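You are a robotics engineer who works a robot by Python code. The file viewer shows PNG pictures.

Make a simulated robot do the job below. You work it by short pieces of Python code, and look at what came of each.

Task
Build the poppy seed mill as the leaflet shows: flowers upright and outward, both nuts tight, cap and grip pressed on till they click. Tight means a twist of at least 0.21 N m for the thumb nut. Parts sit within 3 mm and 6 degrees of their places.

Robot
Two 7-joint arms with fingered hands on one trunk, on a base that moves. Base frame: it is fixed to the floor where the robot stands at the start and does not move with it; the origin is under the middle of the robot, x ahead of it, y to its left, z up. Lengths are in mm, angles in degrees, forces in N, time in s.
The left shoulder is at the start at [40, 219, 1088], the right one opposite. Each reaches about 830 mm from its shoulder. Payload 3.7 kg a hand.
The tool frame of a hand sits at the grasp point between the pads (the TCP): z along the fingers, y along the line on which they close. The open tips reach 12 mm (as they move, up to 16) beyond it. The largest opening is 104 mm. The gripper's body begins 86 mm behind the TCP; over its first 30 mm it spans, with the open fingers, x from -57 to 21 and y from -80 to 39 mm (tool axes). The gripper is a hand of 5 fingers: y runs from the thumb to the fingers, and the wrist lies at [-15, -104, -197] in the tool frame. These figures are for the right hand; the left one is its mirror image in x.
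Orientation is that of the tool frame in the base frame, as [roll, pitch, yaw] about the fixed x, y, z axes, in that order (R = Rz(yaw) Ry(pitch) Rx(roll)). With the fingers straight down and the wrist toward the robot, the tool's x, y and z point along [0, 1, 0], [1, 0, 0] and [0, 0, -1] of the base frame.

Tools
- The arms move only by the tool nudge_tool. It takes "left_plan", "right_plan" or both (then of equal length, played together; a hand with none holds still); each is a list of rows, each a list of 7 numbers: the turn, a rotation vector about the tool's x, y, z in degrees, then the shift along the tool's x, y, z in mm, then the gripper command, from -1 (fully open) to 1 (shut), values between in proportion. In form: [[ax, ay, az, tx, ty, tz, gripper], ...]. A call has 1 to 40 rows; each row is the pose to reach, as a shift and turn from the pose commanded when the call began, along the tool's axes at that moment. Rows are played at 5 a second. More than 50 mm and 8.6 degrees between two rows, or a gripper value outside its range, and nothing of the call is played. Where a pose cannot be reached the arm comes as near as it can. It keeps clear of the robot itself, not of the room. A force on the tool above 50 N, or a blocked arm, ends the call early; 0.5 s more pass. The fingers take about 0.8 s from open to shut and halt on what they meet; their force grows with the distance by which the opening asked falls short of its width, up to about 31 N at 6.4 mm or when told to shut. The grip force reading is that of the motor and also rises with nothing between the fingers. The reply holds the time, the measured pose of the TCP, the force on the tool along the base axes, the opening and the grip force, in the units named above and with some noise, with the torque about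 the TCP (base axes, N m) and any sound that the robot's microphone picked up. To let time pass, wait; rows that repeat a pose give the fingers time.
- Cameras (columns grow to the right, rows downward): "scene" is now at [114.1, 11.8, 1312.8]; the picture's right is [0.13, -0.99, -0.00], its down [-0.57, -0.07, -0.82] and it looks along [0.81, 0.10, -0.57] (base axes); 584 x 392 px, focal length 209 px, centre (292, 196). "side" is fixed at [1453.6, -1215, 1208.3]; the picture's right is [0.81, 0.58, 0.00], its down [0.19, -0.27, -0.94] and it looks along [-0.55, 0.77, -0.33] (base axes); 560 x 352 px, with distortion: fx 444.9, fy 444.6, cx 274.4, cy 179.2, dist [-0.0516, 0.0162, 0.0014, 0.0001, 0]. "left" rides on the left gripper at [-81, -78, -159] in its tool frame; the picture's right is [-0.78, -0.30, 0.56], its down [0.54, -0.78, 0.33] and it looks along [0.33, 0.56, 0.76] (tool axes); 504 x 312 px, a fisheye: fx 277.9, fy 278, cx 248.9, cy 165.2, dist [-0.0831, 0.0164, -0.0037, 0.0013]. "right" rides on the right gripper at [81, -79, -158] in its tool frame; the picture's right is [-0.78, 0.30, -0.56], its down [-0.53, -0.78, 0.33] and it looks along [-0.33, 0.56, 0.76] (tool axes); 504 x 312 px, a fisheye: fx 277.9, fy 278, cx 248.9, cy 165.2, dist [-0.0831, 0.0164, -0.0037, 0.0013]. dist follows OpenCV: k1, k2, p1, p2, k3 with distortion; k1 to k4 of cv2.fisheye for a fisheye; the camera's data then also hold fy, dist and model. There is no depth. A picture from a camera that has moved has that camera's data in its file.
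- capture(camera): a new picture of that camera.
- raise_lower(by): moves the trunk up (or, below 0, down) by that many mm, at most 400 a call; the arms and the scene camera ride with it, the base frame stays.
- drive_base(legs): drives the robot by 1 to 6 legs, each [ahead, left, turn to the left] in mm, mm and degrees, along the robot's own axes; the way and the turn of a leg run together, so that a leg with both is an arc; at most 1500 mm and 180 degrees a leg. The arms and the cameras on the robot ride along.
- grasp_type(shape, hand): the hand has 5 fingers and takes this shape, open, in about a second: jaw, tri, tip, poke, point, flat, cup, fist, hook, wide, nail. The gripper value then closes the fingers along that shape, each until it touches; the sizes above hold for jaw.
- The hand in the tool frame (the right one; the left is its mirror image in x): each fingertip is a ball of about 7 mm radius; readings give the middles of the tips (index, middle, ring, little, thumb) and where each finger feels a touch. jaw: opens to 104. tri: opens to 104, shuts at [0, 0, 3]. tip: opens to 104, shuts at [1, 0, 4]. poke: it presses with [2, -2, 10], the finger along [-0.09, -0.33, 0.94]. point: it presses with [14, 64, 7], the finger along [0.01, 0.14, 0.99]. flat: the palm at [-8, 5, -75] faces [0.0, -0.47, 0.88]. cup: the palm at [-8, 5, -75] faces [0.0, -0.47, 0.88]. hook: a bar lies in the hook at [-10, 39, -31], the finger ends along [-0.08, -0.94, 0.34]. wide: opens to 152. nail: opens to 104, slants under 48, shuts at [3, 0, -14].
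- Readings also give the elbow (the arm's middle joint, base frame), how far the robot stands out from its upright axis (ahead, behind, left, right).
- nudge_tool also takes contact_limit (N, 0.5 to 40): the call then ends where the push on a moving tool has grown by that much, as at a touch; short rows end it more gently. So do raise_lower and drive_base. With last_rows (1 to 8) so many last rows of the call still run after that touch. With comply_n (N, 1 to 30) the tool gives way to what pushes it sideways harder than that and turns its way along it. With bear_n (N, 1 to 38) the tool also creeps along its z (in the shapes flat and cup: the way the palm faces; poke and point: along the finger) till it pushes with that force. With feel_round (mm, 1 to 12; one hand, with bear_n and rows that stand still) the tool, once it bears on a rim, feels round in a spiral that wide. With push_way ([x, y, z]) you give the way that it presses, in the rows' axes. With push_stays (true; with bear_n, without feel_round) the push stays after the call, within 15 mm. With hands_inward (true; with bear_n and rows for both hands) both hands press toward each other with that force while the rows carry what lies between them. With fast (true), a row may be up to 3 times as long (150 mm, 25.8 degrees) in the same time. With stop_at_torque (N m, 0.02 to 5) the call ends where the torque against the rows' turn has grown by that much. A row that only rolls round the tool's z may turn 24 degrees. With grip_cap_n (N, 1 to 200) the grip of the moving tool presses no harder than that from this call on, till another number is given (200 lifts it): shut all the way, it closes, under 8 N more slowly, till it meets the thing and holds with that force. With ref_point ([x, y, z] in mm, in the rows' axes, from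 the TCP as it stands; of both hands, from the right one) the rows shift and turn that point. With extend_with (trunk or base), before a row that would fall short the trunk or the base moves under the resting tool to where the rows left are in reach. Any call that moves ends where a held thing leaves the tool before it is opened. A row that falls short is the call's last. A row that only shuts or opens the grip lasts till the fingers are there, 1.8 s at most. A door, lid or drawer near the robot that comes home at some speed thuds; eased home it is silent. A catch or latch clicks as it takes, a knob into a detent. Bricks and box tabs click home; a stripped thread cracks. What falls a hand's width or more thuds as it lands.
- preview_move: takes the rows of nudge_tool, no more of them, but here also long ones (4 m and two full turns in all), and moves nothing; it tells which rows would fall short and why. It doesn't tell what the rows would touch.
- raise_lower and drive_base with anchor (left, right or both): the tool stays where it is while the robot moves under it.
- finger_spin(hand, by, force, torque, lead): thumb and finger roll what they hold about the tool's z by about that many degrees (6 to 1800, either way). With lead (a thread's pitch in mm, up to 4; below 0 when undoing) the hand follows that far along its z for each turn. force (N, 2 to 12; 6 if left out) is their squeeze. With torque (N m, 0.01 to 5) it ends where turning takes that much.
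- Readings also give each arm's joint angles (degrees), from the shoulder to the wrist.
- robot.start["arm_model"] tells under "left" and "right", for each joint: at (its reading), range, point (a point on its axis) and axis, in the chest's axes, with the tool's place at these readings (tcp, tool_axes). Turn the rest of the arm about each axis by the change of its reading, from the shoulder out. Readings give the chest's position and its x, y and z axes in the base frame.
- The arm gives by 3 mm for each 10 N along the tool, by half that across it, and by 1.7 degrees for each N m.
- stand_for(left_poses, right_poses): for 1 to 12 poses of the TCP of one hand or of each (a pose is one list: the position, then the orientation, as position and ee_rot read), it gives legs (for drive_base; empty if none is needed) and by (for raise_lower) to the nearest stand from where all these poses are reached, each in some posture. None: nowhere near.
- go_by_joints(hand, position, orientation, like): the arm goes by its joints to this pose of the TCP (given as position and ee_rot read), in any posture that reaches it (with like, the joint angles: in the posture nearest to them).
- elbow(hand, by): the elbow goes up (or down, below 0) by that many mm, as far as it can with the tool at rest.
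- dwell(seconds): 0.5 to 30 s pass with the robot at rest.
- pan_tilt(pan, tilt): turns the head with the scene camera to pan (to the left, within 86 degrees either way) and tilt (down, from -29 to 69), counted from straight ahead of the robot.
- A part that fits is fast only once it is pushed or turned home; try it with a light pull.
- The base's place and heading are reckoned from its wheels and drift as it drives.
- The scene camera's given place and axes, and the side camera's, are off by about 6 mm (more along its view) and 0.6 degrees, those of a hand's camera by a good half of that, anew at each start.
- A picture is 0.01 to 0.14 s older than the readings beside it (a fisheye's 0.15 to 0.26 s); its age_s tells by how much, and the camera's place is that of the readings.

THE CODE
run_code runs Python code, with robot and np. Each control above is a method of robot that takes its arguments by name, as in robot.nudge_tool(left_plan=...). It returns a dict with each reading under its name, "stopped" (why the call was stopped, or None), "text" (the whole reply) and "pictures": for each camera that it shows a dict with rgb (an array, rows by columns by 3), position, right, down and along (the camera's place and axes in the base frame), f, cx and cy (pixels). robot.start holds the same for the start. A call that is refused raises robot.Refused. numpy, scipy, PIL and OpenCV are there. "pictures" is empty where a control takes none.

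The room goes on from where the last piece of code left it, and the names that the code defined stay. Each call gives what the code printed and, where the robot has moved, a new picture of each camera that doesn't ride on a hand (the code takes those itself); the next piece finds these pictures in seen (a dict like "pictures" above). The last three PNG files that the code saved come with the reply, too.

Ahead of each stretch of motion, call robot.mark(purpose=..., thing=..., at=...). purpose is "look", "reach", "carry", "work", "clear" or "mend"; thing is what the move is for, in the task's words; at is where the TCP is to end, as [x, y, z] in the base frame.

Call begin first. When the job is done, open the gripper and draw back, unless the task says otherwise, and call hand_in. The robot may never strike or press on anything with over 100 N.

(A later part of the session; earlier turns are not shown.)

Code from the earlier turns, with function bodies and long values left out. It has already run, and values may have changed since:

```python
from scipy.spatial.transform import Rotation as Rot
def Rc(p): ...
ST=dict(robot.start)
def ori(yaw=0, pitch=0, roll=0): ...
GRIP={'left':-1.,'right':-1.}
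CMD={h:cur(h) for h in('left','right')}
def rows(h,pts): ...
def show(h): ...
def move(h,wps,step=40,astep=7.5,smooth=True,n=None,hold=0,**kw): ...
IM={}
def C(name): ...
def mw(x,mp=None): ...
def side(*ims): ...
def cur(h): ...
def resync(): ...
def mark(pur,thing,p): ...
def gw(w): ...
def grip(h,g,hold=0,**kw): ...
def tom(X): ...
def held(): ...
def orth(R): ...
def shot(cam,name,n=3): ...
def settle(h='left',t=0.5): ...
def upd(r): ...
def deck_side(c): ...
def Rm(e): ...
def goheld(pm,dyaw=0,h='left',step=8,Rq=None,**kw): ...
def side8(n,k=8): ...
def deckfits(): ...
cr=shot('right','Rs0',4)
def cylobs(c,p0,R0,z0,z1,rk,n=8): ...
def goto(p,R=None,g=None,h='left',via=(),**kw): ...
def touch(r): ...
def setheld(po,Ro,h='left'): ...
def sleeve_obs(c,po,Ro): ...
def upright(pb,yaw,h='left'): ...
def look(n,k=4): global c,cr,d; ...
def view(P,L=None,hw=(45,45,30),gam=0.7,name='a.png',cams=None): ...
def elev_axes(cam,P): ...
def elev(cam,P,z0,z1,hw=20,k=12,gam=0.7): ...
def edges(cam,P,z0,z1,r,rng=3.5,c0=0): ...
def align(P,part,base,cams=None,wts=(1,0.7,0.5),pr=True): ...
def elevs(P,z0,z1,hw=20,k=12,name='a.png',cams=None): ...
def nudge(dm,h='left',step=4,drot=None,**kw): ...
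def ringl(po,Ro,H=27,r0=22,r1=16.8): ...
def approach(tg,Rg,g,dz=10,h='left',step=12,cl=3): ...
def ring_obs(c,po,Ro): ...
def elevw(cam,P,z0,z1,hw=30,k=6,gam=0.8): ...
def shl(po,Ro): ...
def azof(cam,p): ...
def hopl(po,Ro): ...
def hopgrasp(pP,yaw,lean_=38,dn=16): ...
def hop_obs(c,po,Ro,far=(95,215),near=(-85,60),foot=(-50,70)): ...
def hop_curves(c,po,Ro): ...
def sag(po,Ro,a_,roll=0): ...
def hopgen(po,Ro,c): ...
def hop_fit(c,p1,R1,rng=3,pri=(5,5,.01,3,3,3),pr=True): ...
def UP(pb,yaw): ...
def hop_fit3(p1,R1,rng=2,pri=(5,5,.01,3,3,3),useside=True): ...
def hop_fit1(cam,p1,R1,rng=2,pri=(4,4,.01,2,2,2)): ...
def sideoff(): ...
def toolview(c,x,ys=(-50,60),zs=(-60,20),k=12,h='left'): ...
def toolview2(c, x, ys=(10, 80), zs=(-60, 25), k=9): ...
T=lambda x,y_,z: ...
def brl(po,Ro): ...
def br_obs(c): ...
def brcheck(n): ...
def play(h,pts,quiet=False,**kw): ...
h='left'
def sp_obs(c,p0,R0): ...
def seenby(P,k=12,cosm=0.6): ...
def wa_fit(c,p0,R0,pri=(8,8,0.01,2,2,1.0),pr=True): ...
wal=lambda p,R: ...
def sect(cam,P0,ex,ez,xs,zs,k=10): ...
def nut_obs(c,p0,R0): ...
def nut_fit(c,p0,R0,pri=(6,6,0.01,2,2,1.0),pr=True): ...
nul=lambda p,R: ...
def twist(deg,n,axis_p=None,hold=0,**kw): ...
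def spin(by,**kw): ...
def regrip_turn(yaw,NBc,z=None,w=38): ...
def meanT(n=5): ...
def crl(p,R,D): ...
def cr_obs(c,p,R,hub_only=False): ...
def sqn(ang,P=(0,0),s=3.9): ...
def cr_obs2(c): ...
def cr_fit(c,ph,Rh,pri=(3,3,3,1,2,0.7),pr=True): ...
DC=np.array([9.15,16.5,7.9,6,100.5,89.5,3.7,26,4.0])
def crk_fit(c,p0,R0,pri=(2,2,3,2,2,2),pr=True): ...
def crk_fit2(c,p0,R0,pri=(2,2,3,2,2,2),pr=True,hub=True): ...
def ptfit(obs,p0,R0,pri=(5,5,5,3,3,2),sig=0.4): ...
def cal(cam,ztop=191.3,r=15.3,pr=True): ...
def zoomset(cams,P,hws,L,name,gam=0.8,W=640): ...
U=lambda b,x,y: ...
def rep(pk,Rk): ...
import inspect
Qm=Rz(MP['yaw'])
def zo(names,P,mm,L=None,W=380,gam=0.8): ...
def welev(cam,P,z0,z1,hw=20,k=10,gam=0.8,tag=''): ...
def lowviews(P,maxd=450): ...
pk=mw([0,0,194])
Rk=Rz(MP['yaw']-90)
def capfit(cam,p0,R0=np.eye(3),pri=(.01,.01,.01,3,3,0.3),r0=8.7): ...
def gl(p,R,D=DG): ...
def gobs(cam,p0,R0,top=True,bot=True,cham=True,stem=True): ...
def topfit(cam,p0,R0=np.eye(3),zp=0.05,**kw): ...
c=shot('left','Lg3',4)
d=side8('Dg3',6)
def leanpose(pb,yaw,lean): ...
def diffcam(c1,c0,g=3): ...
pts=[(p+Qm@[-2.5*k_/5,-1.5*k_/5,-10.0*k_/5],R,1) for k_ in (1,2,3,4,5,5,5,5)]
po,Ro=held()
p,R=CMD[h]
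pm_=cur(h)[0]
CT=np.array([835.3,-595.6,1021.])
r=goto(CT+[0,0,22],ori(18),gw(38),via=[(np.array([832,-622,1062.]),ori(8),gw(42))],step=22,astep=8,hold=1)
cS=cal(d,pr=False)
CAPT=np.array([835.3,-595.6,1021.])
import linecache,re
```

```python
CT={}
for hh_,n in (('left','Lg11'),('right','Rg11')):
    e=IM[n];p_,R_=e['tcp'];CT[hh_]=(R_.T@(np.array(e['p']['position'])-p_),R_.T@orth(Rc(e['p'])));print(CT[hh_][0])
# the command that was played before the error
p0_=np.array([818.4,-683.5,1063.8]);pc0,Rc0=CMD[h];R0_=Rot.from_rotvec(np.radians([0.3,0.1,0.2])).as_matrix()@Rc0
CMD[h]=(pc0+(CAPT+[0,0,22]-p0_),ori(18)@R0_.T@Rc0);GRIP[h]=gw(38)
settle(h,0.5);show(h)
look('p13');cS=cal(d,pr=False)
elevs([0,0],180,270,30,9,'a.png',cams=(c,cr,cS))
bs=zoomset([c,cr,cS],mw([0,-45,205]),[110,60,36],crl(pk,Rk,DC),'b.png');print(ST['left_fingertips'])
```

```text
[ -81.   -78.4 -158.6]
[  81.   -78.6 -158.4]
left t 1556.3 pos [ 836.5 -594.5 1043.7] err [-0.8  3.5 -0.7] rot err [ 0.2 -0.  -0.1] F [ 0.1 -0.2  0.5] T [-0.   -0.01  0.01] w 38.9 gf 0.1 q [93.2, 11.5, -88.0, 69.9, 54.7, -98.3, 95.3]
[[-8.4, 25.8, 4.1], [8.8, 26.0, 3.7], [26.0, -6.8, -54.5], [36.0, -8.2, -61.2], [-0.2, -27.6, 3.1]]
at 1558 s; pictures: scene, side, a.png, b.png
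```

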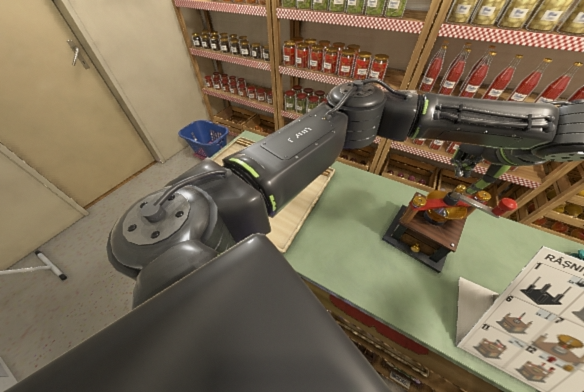

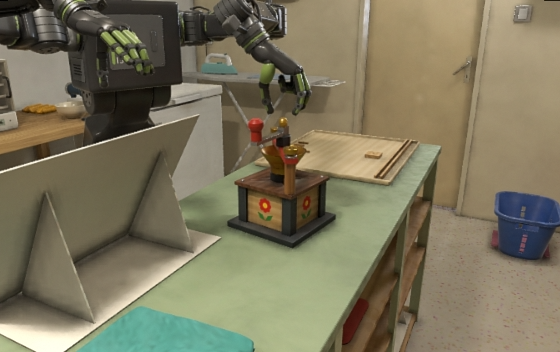

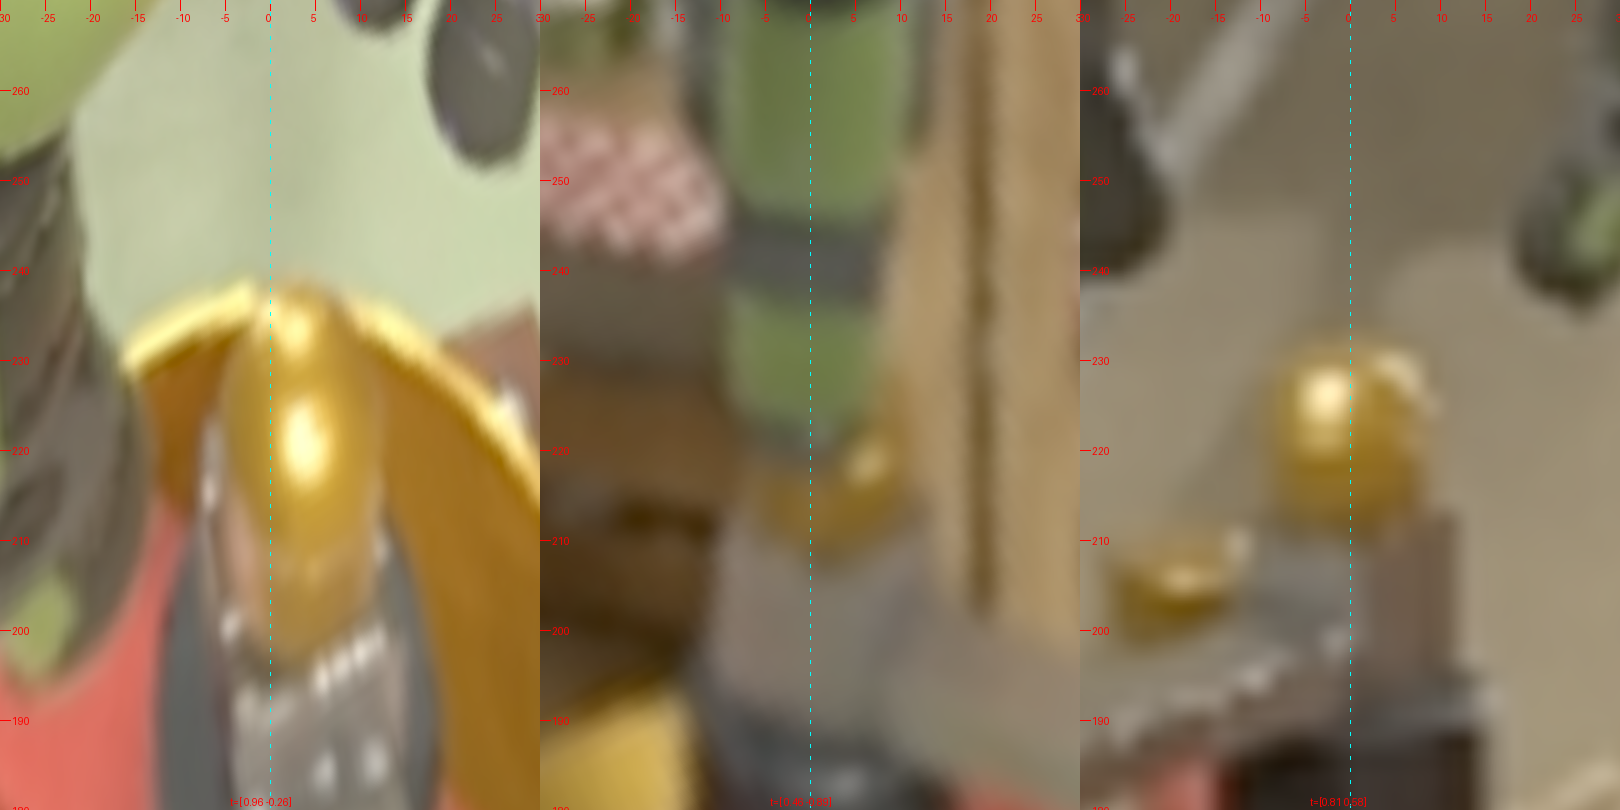

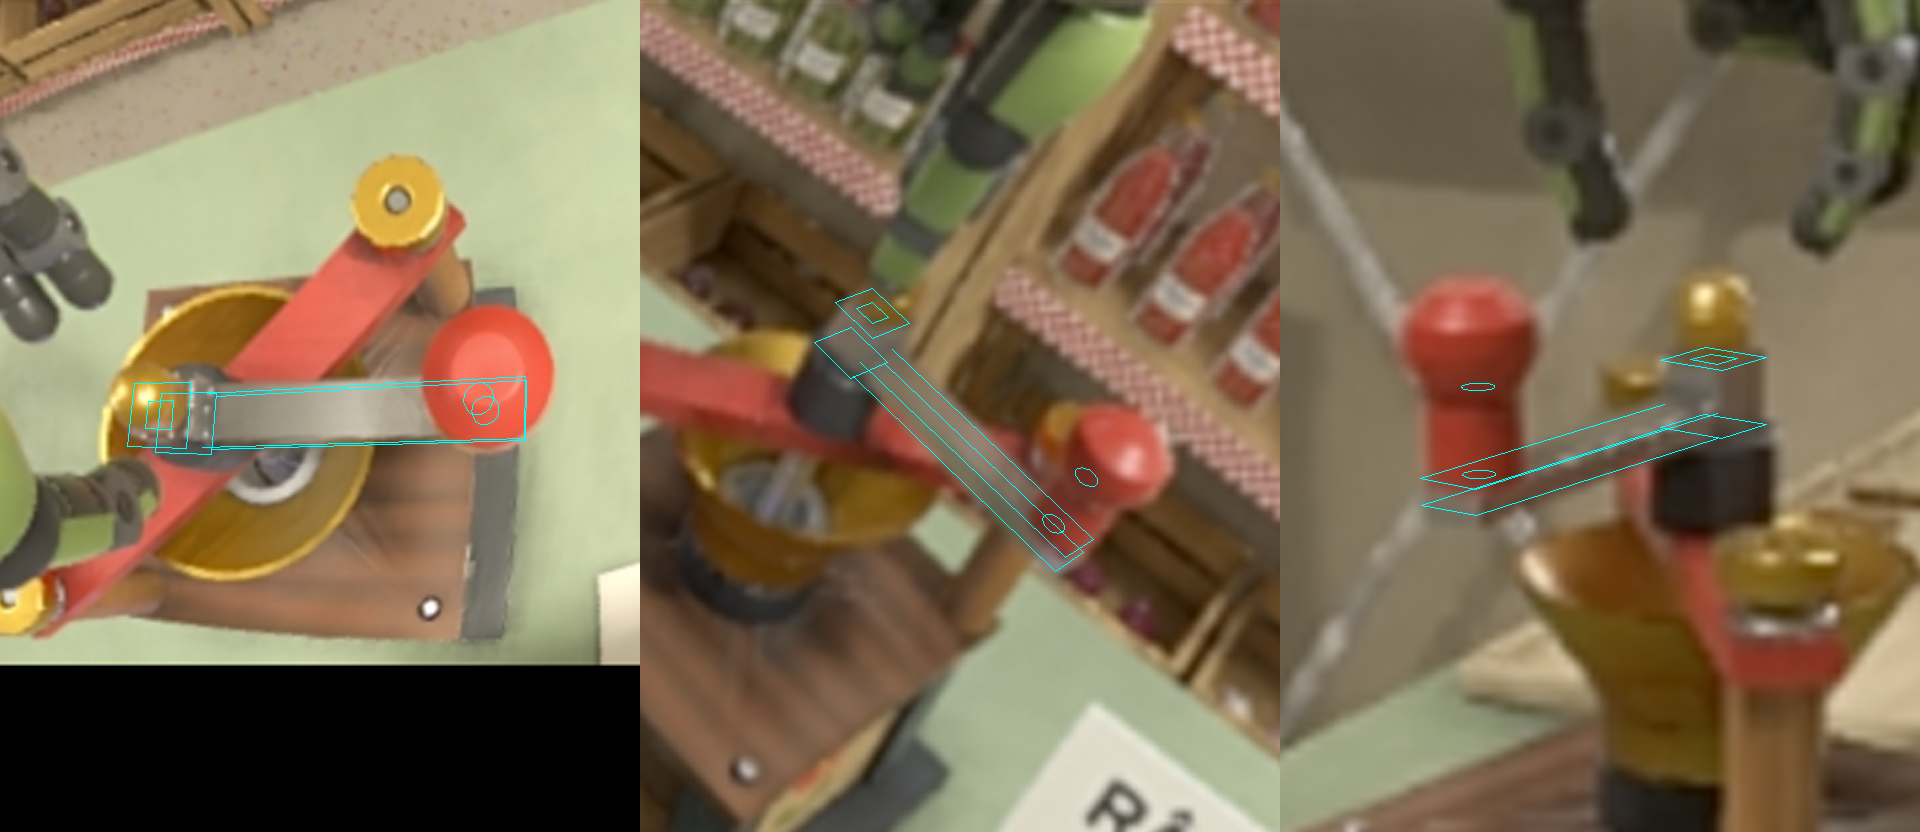

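```python
p,R=CMD[h]
r=move(h,[(p+Qm@[1.3,-2.1,-10],R,gw(34)),(p+Qm@[1.3,-2.1,-24.5],R,gw(30))],step=5,contact_limit=2.5,hold=1);print(r['stopped'])
r=grip(h,1,hold=2,grip_cap_n=12);touch(r)
look('p14');cS=cal(d,pr=False)
elevs([0,0],180,260,20,12,'a.png',cams=(c,cr,cS))
```

```text
left t 1561.1 pos [ 837.8 -597.  1020. ] err [-0.3  3.3  0.1] rot err [ 0.3 -0.   0.3] F [-0.5  0.3  0.6] T [-0.03 -0.01 -0.02] w 27.8 gf 0.1 q [90.8, 10.9, -89.6, 68.9, 53.5, -96.2, 97.0]
None
left t 1563.0 pos [ 837.8 -597.  1020.3] err [-0.4  3.4  0.4] rot err [ 0.3 -0.1  0.3] F [1.1 0.1 0.3] T [ 0.06 -0.04  0.01] w 6.1 gf 8.2 q [90.8, 10.8, -89.6, 69.0, 53.4, -96.3, 97.0]
['left_touch: [[-7.2, 5.7, 3.8], [5.2, 7.2, 9.1], -, -, [0.1, -9.2, 2.3]]'] [[-9.9, 9.2, 4.6], [10.0, 10.6, 3.9], [-0.4, -13.7, 3.3]]
at 1564 s; pictures: scene, side, a.png
```

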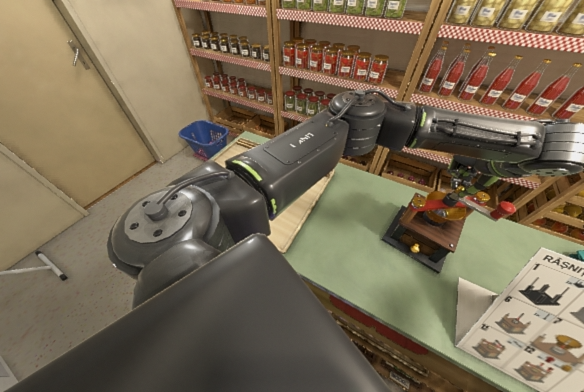

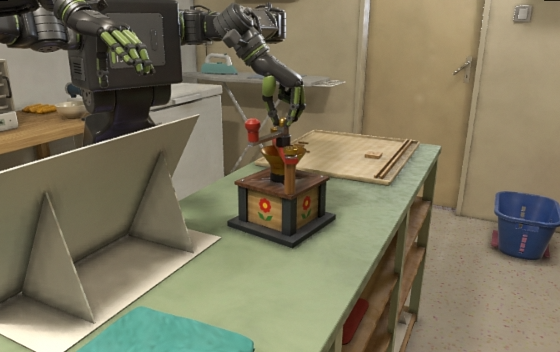

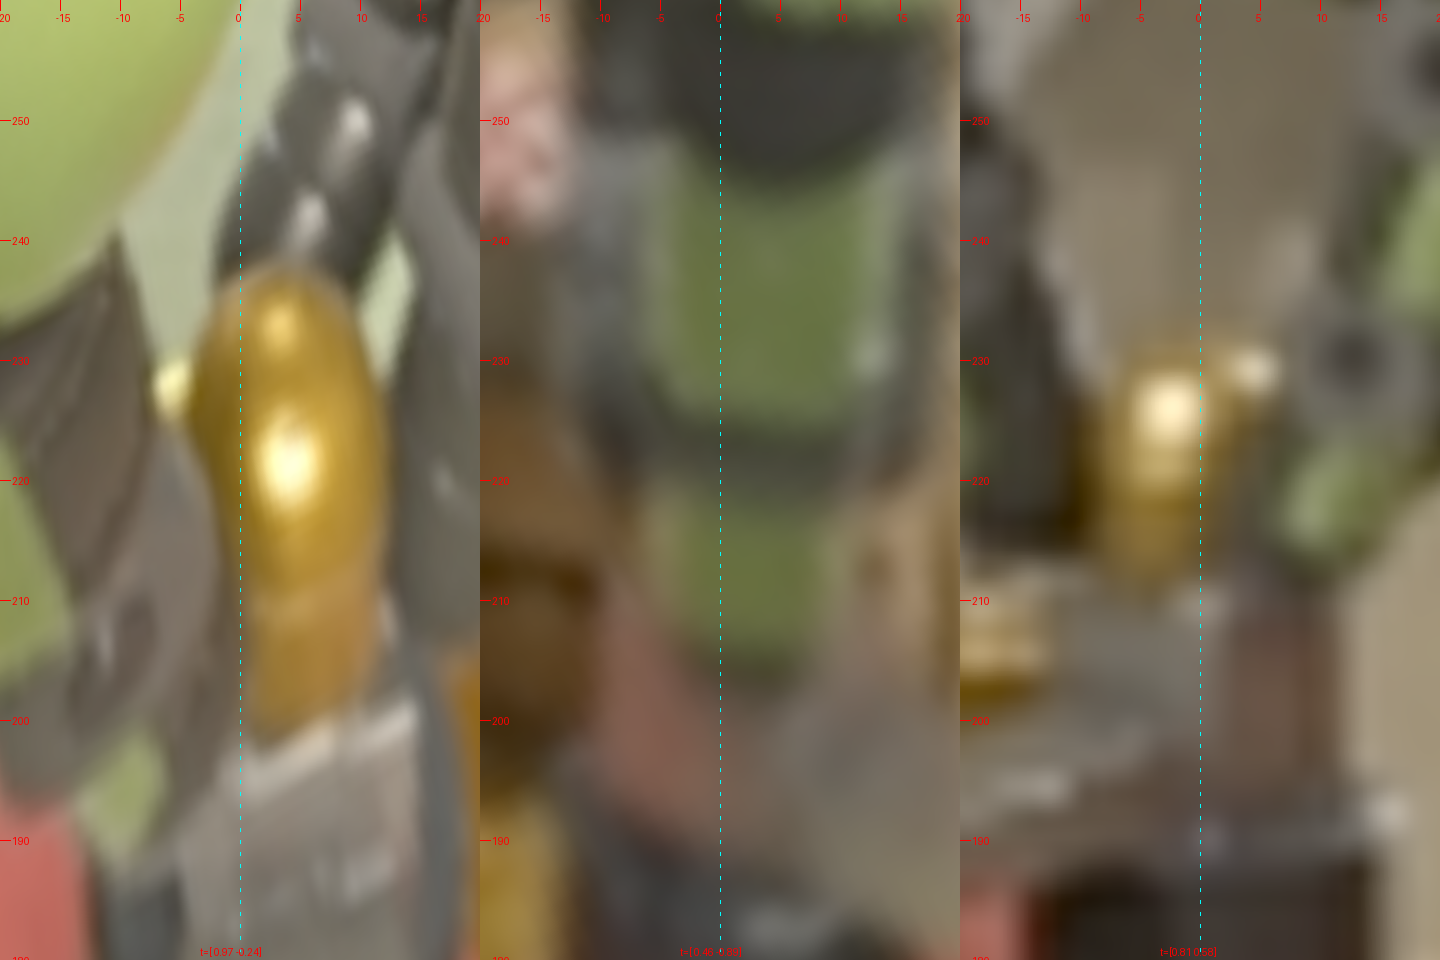

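```python
p,R=CMD[h]
r=play(h,[(p+[0,0,z_],R,1) for z_ in (1,2,3,3.5,3.5,3.5,3.5,3.5)],contact_limit=6);print(r['stopped'],[l for l in r['text'].split('\n') if 'mean' in l or 'heard' in l]);touch(r)
look('p15');cS=cal(d,pr=False)
side(*[elev(x,[0,0],180,250,20,12) for x in (c,C('Dp13') if 'Dp13' in IM else cS,C('Dp14'),C('Dp15'))]).save('a.png')
bs=zoomset([c,cr,cS],mw([0,-45,205]),[110,60,36],crl(pk,Rk,DC),'b.png')
```

```text
left t 1568.0 pos [ 837.7 -597.4 1021.2] err [-0.5  2.9 -2.2] rot err [0.3 0.1 0.2] F [-0.3  0.7 -2.8] T [ 0.03 -0.06 -0.01] w 5.3 gf 11.5 q [91.0, 10.9, -89.4, 68.9, 53.5, -96.4, 96.8]
None ['left_mean force: [-0.11, -0.08, -2.72]', 'right_mean force: [-0.15, -0.04, 0.04]']
['left_touch: [[-6.0, 5.9, 3.9], [5.3, 6.8, 9.9], -, -, [0.0, -9.3, 1.3]]'] [[-9.3, 8.9, 5.4], [9.4, 9.7, 3.5], [-0.4, -13.7, 3.3]]
at 1569 s; pictures: scene, side, a.png, b.png
```

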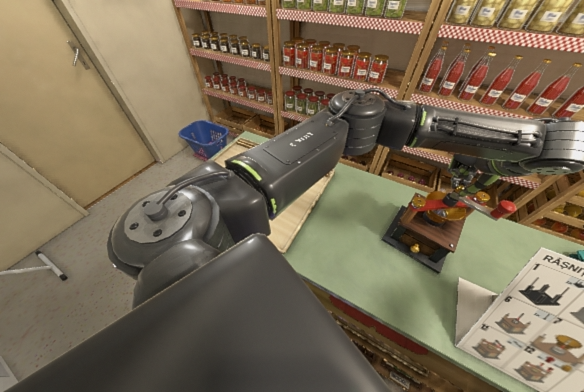

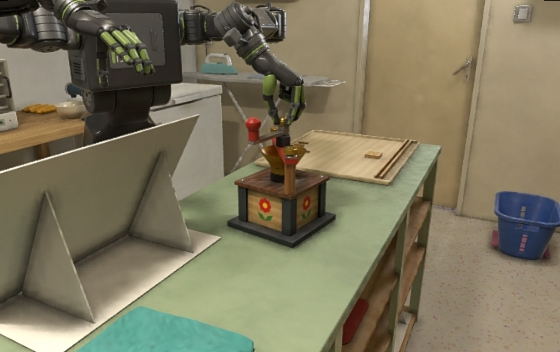

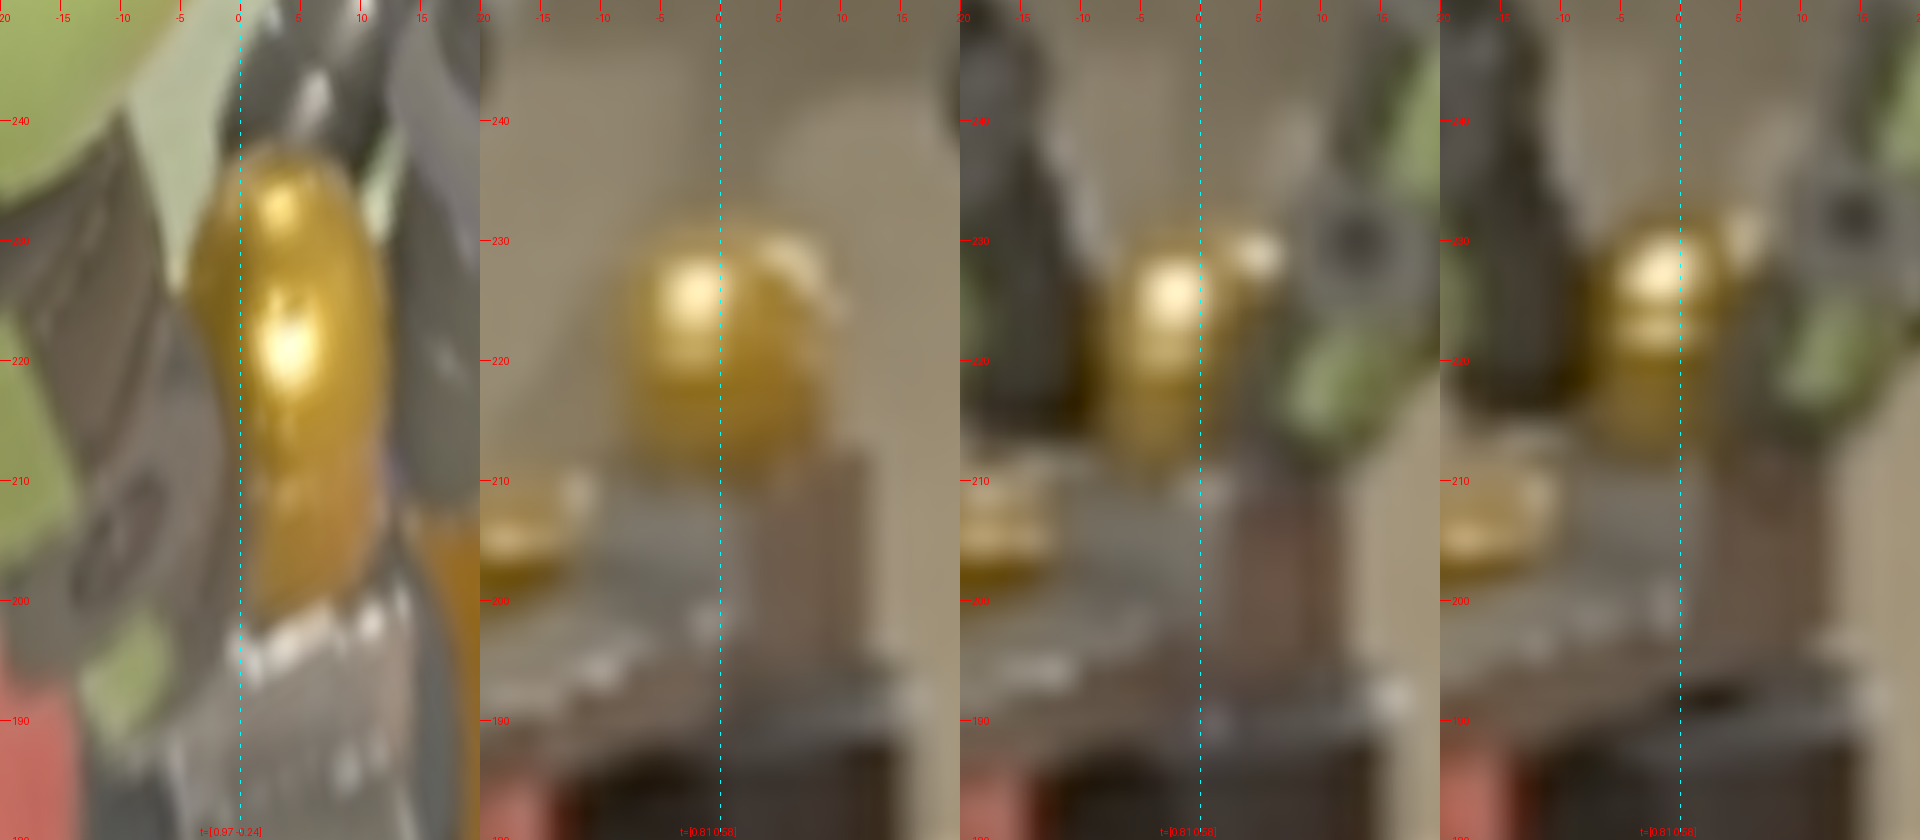

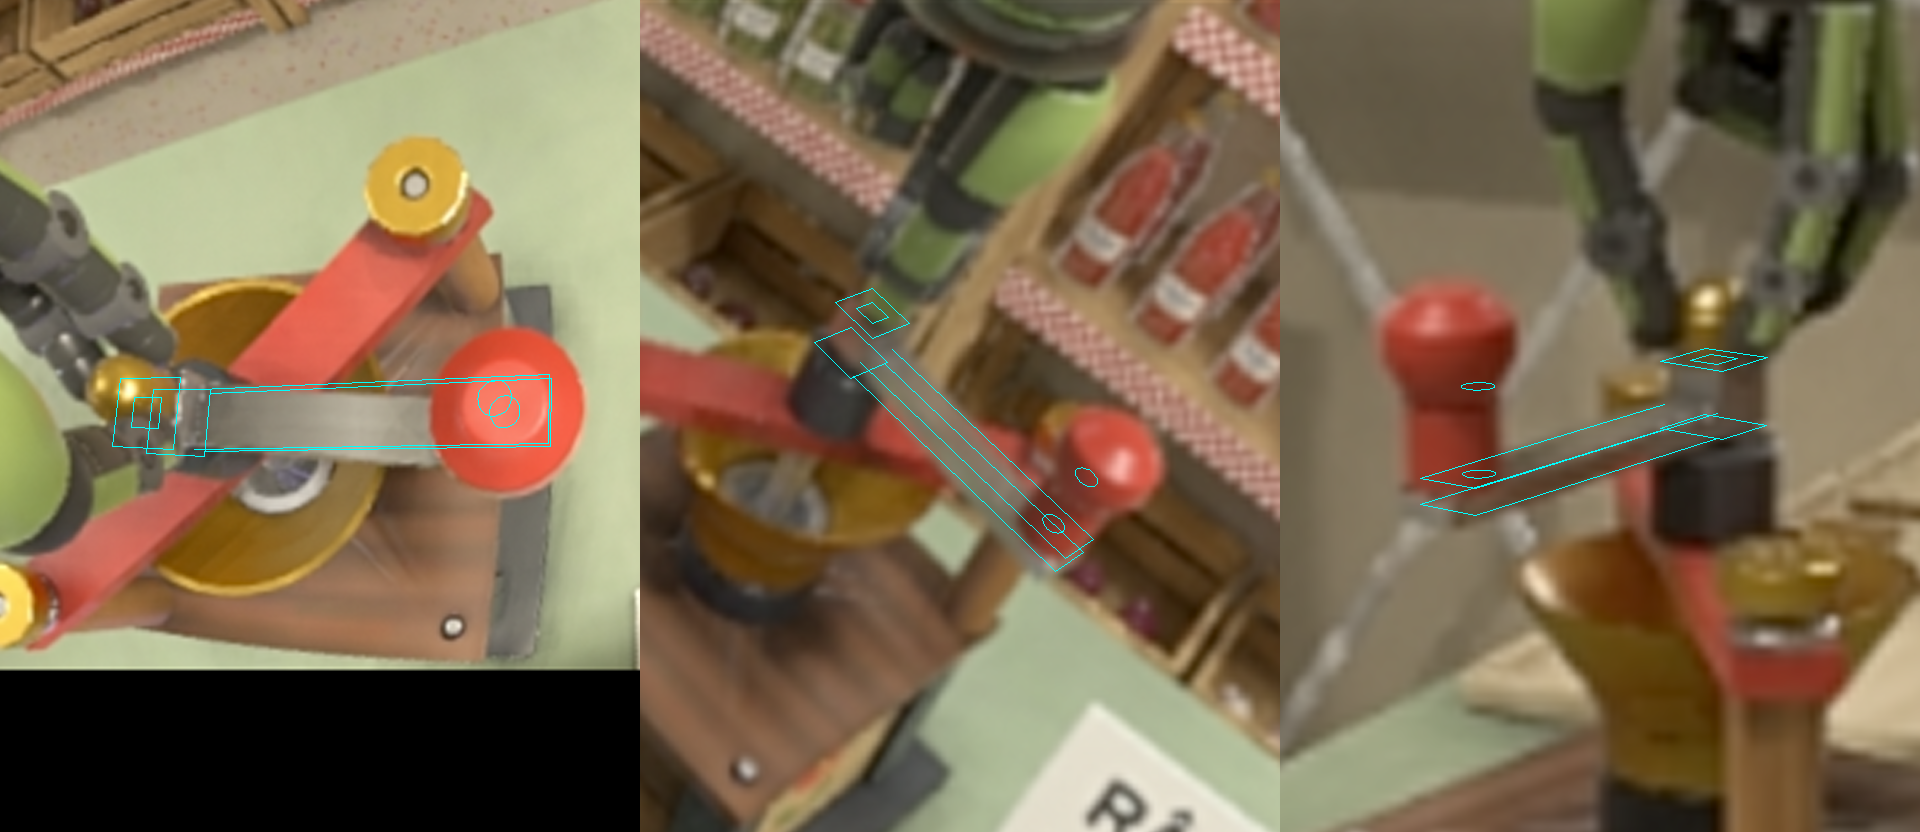

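```python
p,R=CMD[h]
r=play(h,[(p+[0,0,-2],R,1),(p+[0,0,-3.2],R,1),(p+[0,0,-3.2],R,gw(24)),(p+[0,0,0.2],R,gw(24)),(p+[0,0,0.2],R,gw(24))]);touch(r)
r=grip(h,1,hold=2,grip_cap_n=12);touch(r)
look('p16');cS=cal(d,pr=False)
side(*[elev(x,[0,0],180,250,20,12) for x in (c,cr,C('Dp14'),C('Dp16'))]).save('a.png')
```

```text
left t 1573.2 pos [ 837.8 -596.1 1023.1] err [-0.3  4.3 -0.5] rot err [0.2 0.1 0.3] F [-0.8  0.  -0.4] T [ 0.01  0.02 -0.02] w 24.6 gf 0.1 q [91.1, 11.0, -89.2, 69.0, 53.6, -96.6, 96.6]
[] [[-9.0, 19.1, 4.1], [9.4, 18.5, 3.7], [0.2, -19.8, 2.6]]
left t 1575.0 pos [ 837.5 -596.4 1023. ] err [-0.7  3.9 -0.6] rot err [0.2 0.1 0.3] F [-0.2 -0.9  0.6] T [-0.    0.04 -0.02] w 9.7 gf 12.2 q [91.0, 11.0, -89.2, 69.0, 53.6, -96.5, 96.7]
['left_touch: [[-6.3, 6.5, 4.5], [6.5, 6.5, 3.3], -, -, [0.5, -8.7, 3.4]]'] [[-9.0, 10.6, 4.3], [9.0, 9.2, 4.3], [0.1, -13.7, 3.2]]
at 1576 s; pictures: scene, side, a.png
```

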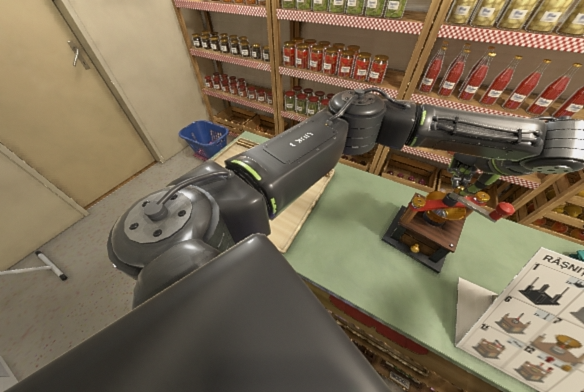

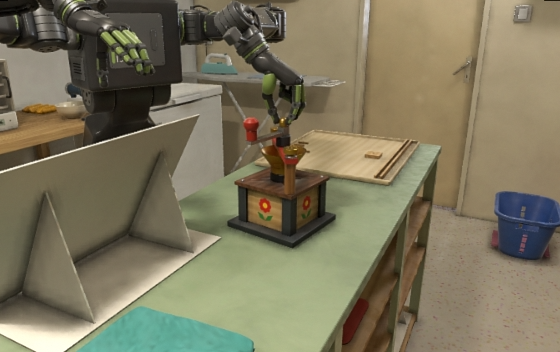

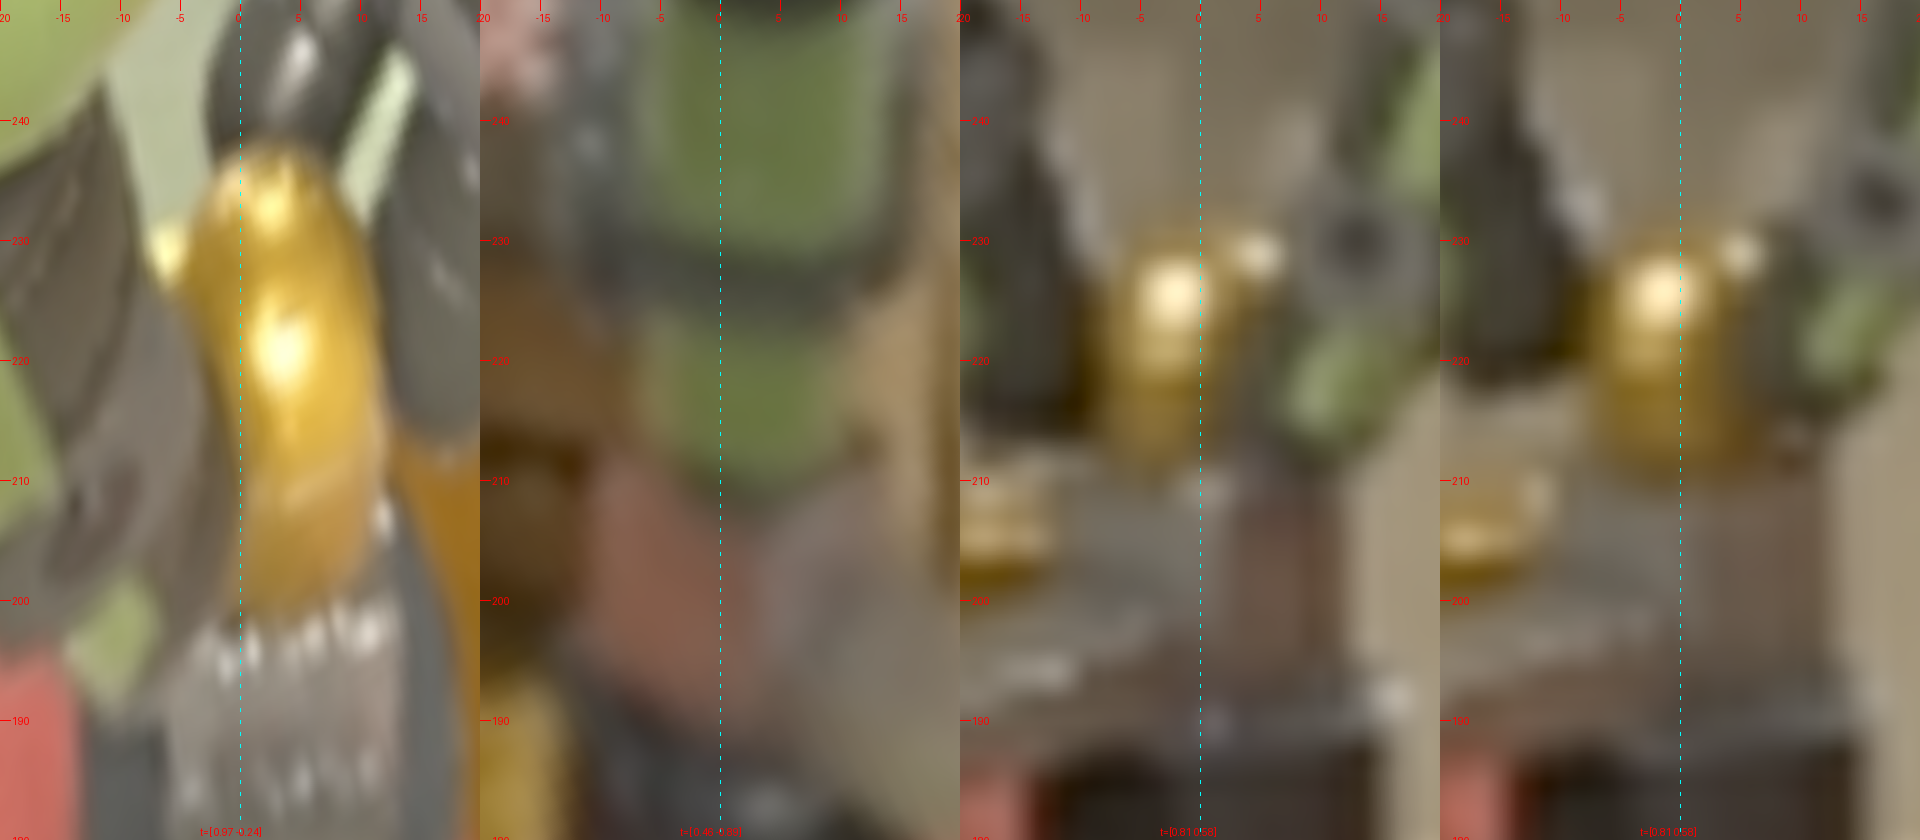

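```python
p,R=CMD[h]
r=play(h,[(p,R,1)]*10,bear_n=13,grip_cap_n=14);print(r['stopped'],[l for l in r['text'].split('\n') if 'mean' in l or 'heard' in l]);touch(r)
look('p17');cS=cal(d,pr=False)
side(*[elev(x,[0,0],180,250,20,12) for x in (c,cr,C('Dp16'),C('Dp17'))]).save('a.png')
```

```text
left t 1580.5 pos [ 838.5 -597.2 1018.5] err [0. 0. 0.] rot err [0. 0. 0.] F [-1.   0.8 13.7] T [-0.   -0.01  0.02] w 10.7 gf 14.1 q [90.3, 10.8, -89.4, 68.6, 52.6, -95.9, 96.9]
None ['left_mean force: [-0.7, 0.8, 10.41]', 'right_mean force: [0.16, -0.08, -0.05]']
['left_touch: [[-4.7, 6.6, 3.0], [5.9, 5.6, 5.2], -, -, [1.2, -8.6, 0.5]]'] [[-7.5, 9.7, 2.8], [9.2, 8.8, 2.5], [1.1, -14.2, 2.2]]
at 1582 s; pictures: scene, side, a.png
```

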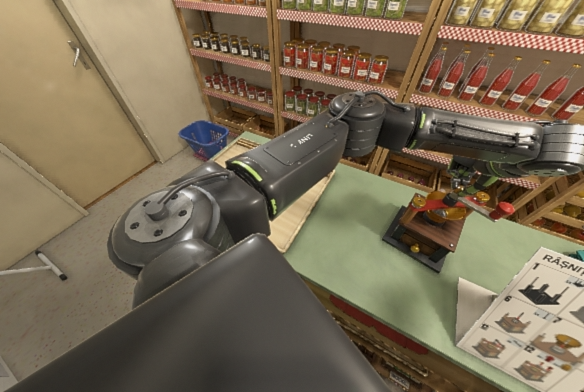

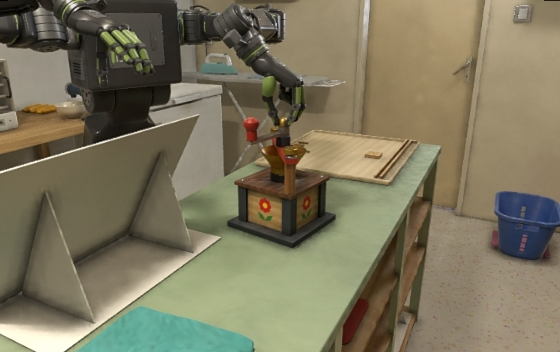

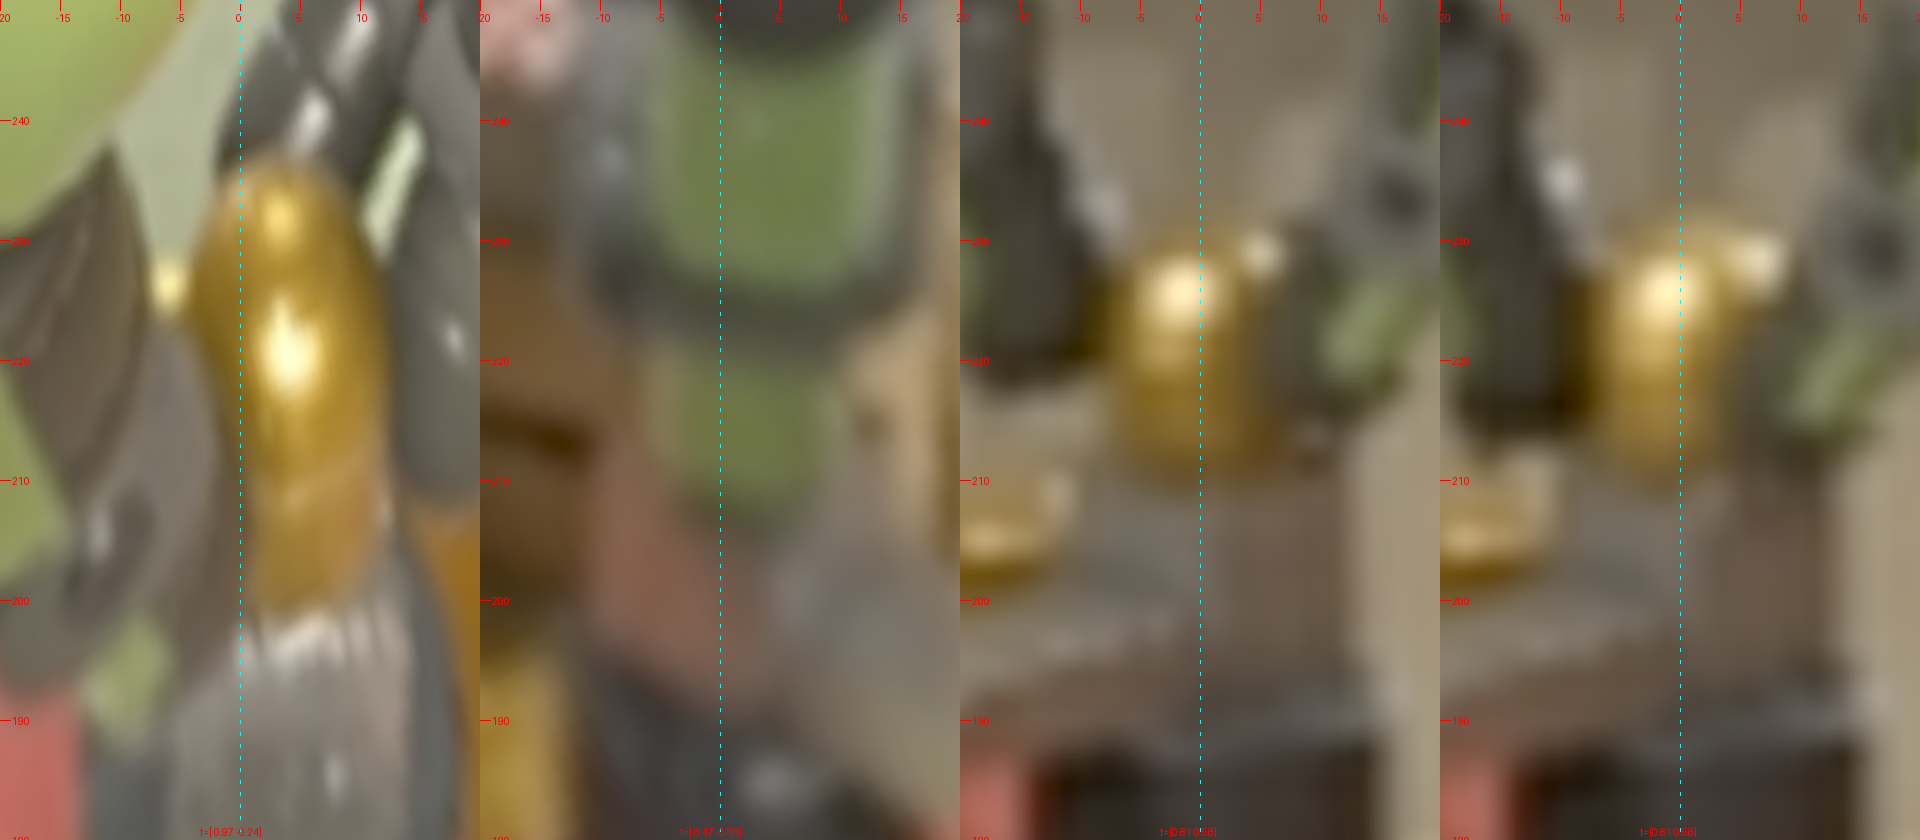

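```python
p,R=CMD[h]
r=play(h,[(p+[0,0,z_],R,1) for z_ in (2,4,6,7.5,7.5,7.5,7.5)]);print(r['stopped'],[l for l in r['text'].split('\n') if 'mean' in l or 'heard' in l]);touch(r)
look('p18');cS=cal(d,pr=False)
side(*[elev(x,[0,0],180,250,20,12) for x in (c,cr,C('Dp17'),C('Dp18'))]).save('a.png')
```

```text
left t 1585.1 pos [ 837.8 -597.2 1019.9] err [-0.7 -0.  -6.1] rot err [ 0.   0.4 -0.1] F [-0.1 -0.6  2.3] T [ 0.06 -0.03 -0.01] w 9.3 gf 14.2 q [90.5, 11.0, -89.1, 68.9, 53.0, -96.4, 96.7]
None ['left_mean force: [-0.67, 0.15, 2.32]', 'right_mean force: [-0.01, -0.06, -0.13]']
['left_touch: [[-5.1, 7.0, 2.9], [6.1, 5.2, 5.4], -, -, [0.5, -8.1, 1.6]]'] [[-9.2, 9.8, 4.5], [8.9, 8.9, 3.9], [0.9, -12.8, 2.7]]
at 1586 s; pictures: scene, side, a.png
```

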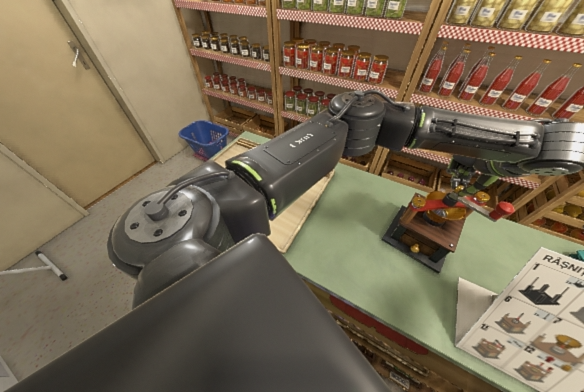

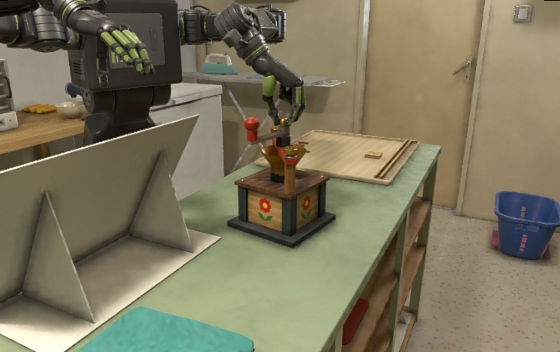

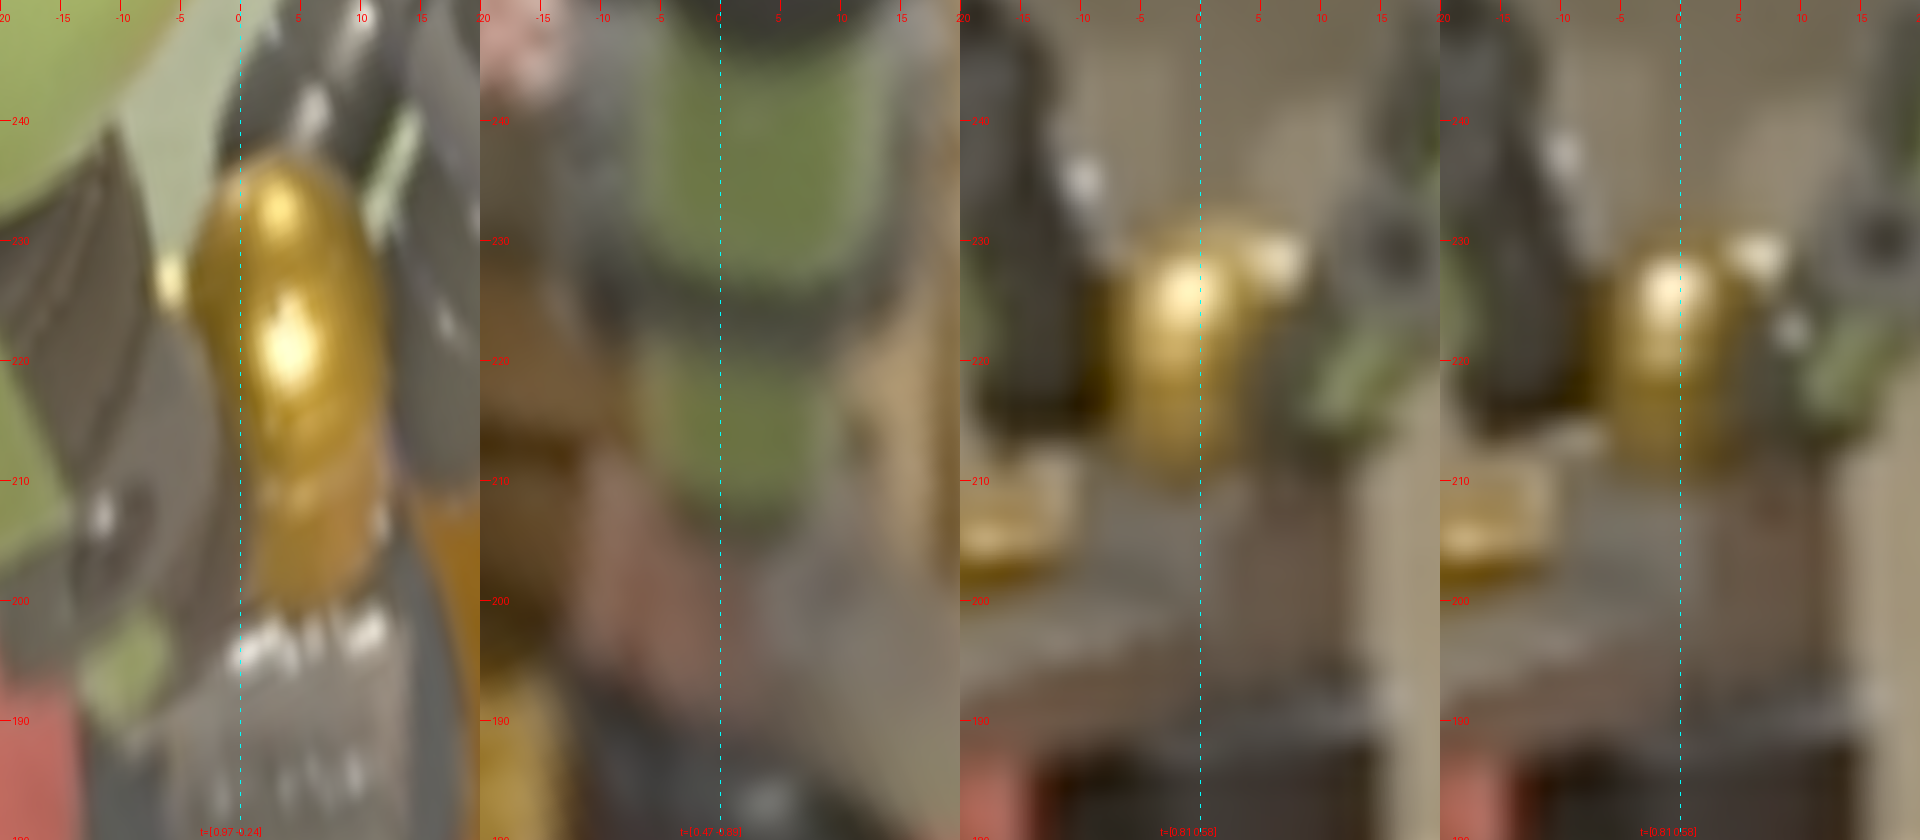

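```python
p,R=CMD[h]
r=play(h,[(p+[0,0,z_],R,1) for z_ in (1.5,3,4.5,6,6.5,6.5,6.5,6.5,6.5)],contact_limit=9);print(r['stopped'],[l for l in r['text'].split('\n') if 'mean' in l or 'heard' in l]);touch(r)
look('p19');cS=cal(d,pr=False)
side(*[elev(x,[0,0],180,250,20,12) for x in (c,cr,C('Dp18'),C('Dp19'))]).save('a.png')
```

```text
left t 1591.0 pos [ 838.6 -597.  1024.4] err [ 0.1  0.2 -8.2] rot err [ 0.1  0.4 -0.1] F [ 1.  -0.3  0.1] T [ 0.05 -0.06  0.02] w 7.9 gf 14.2 q [91.0, 10.9, -88.7, 68.8, 53.2, -96.9, 96.4]
None ['left_mean force: [0.07, 0.06, -0.05]', 'right_mean force: [0.14, 0.03, 0.1]']
['left_touch: [[-7.1, 6.9, 2.8], [6.1, 5.8, 3.4], -, -, [-1.0, -8.4, 0.8]]'] [[-10.0, 11.0, 3.3], [8.9, 8.9, 3.9], [-1.8, -12.5, 2.2]]
at 1592 s; pictures: scene, side, a.png
```

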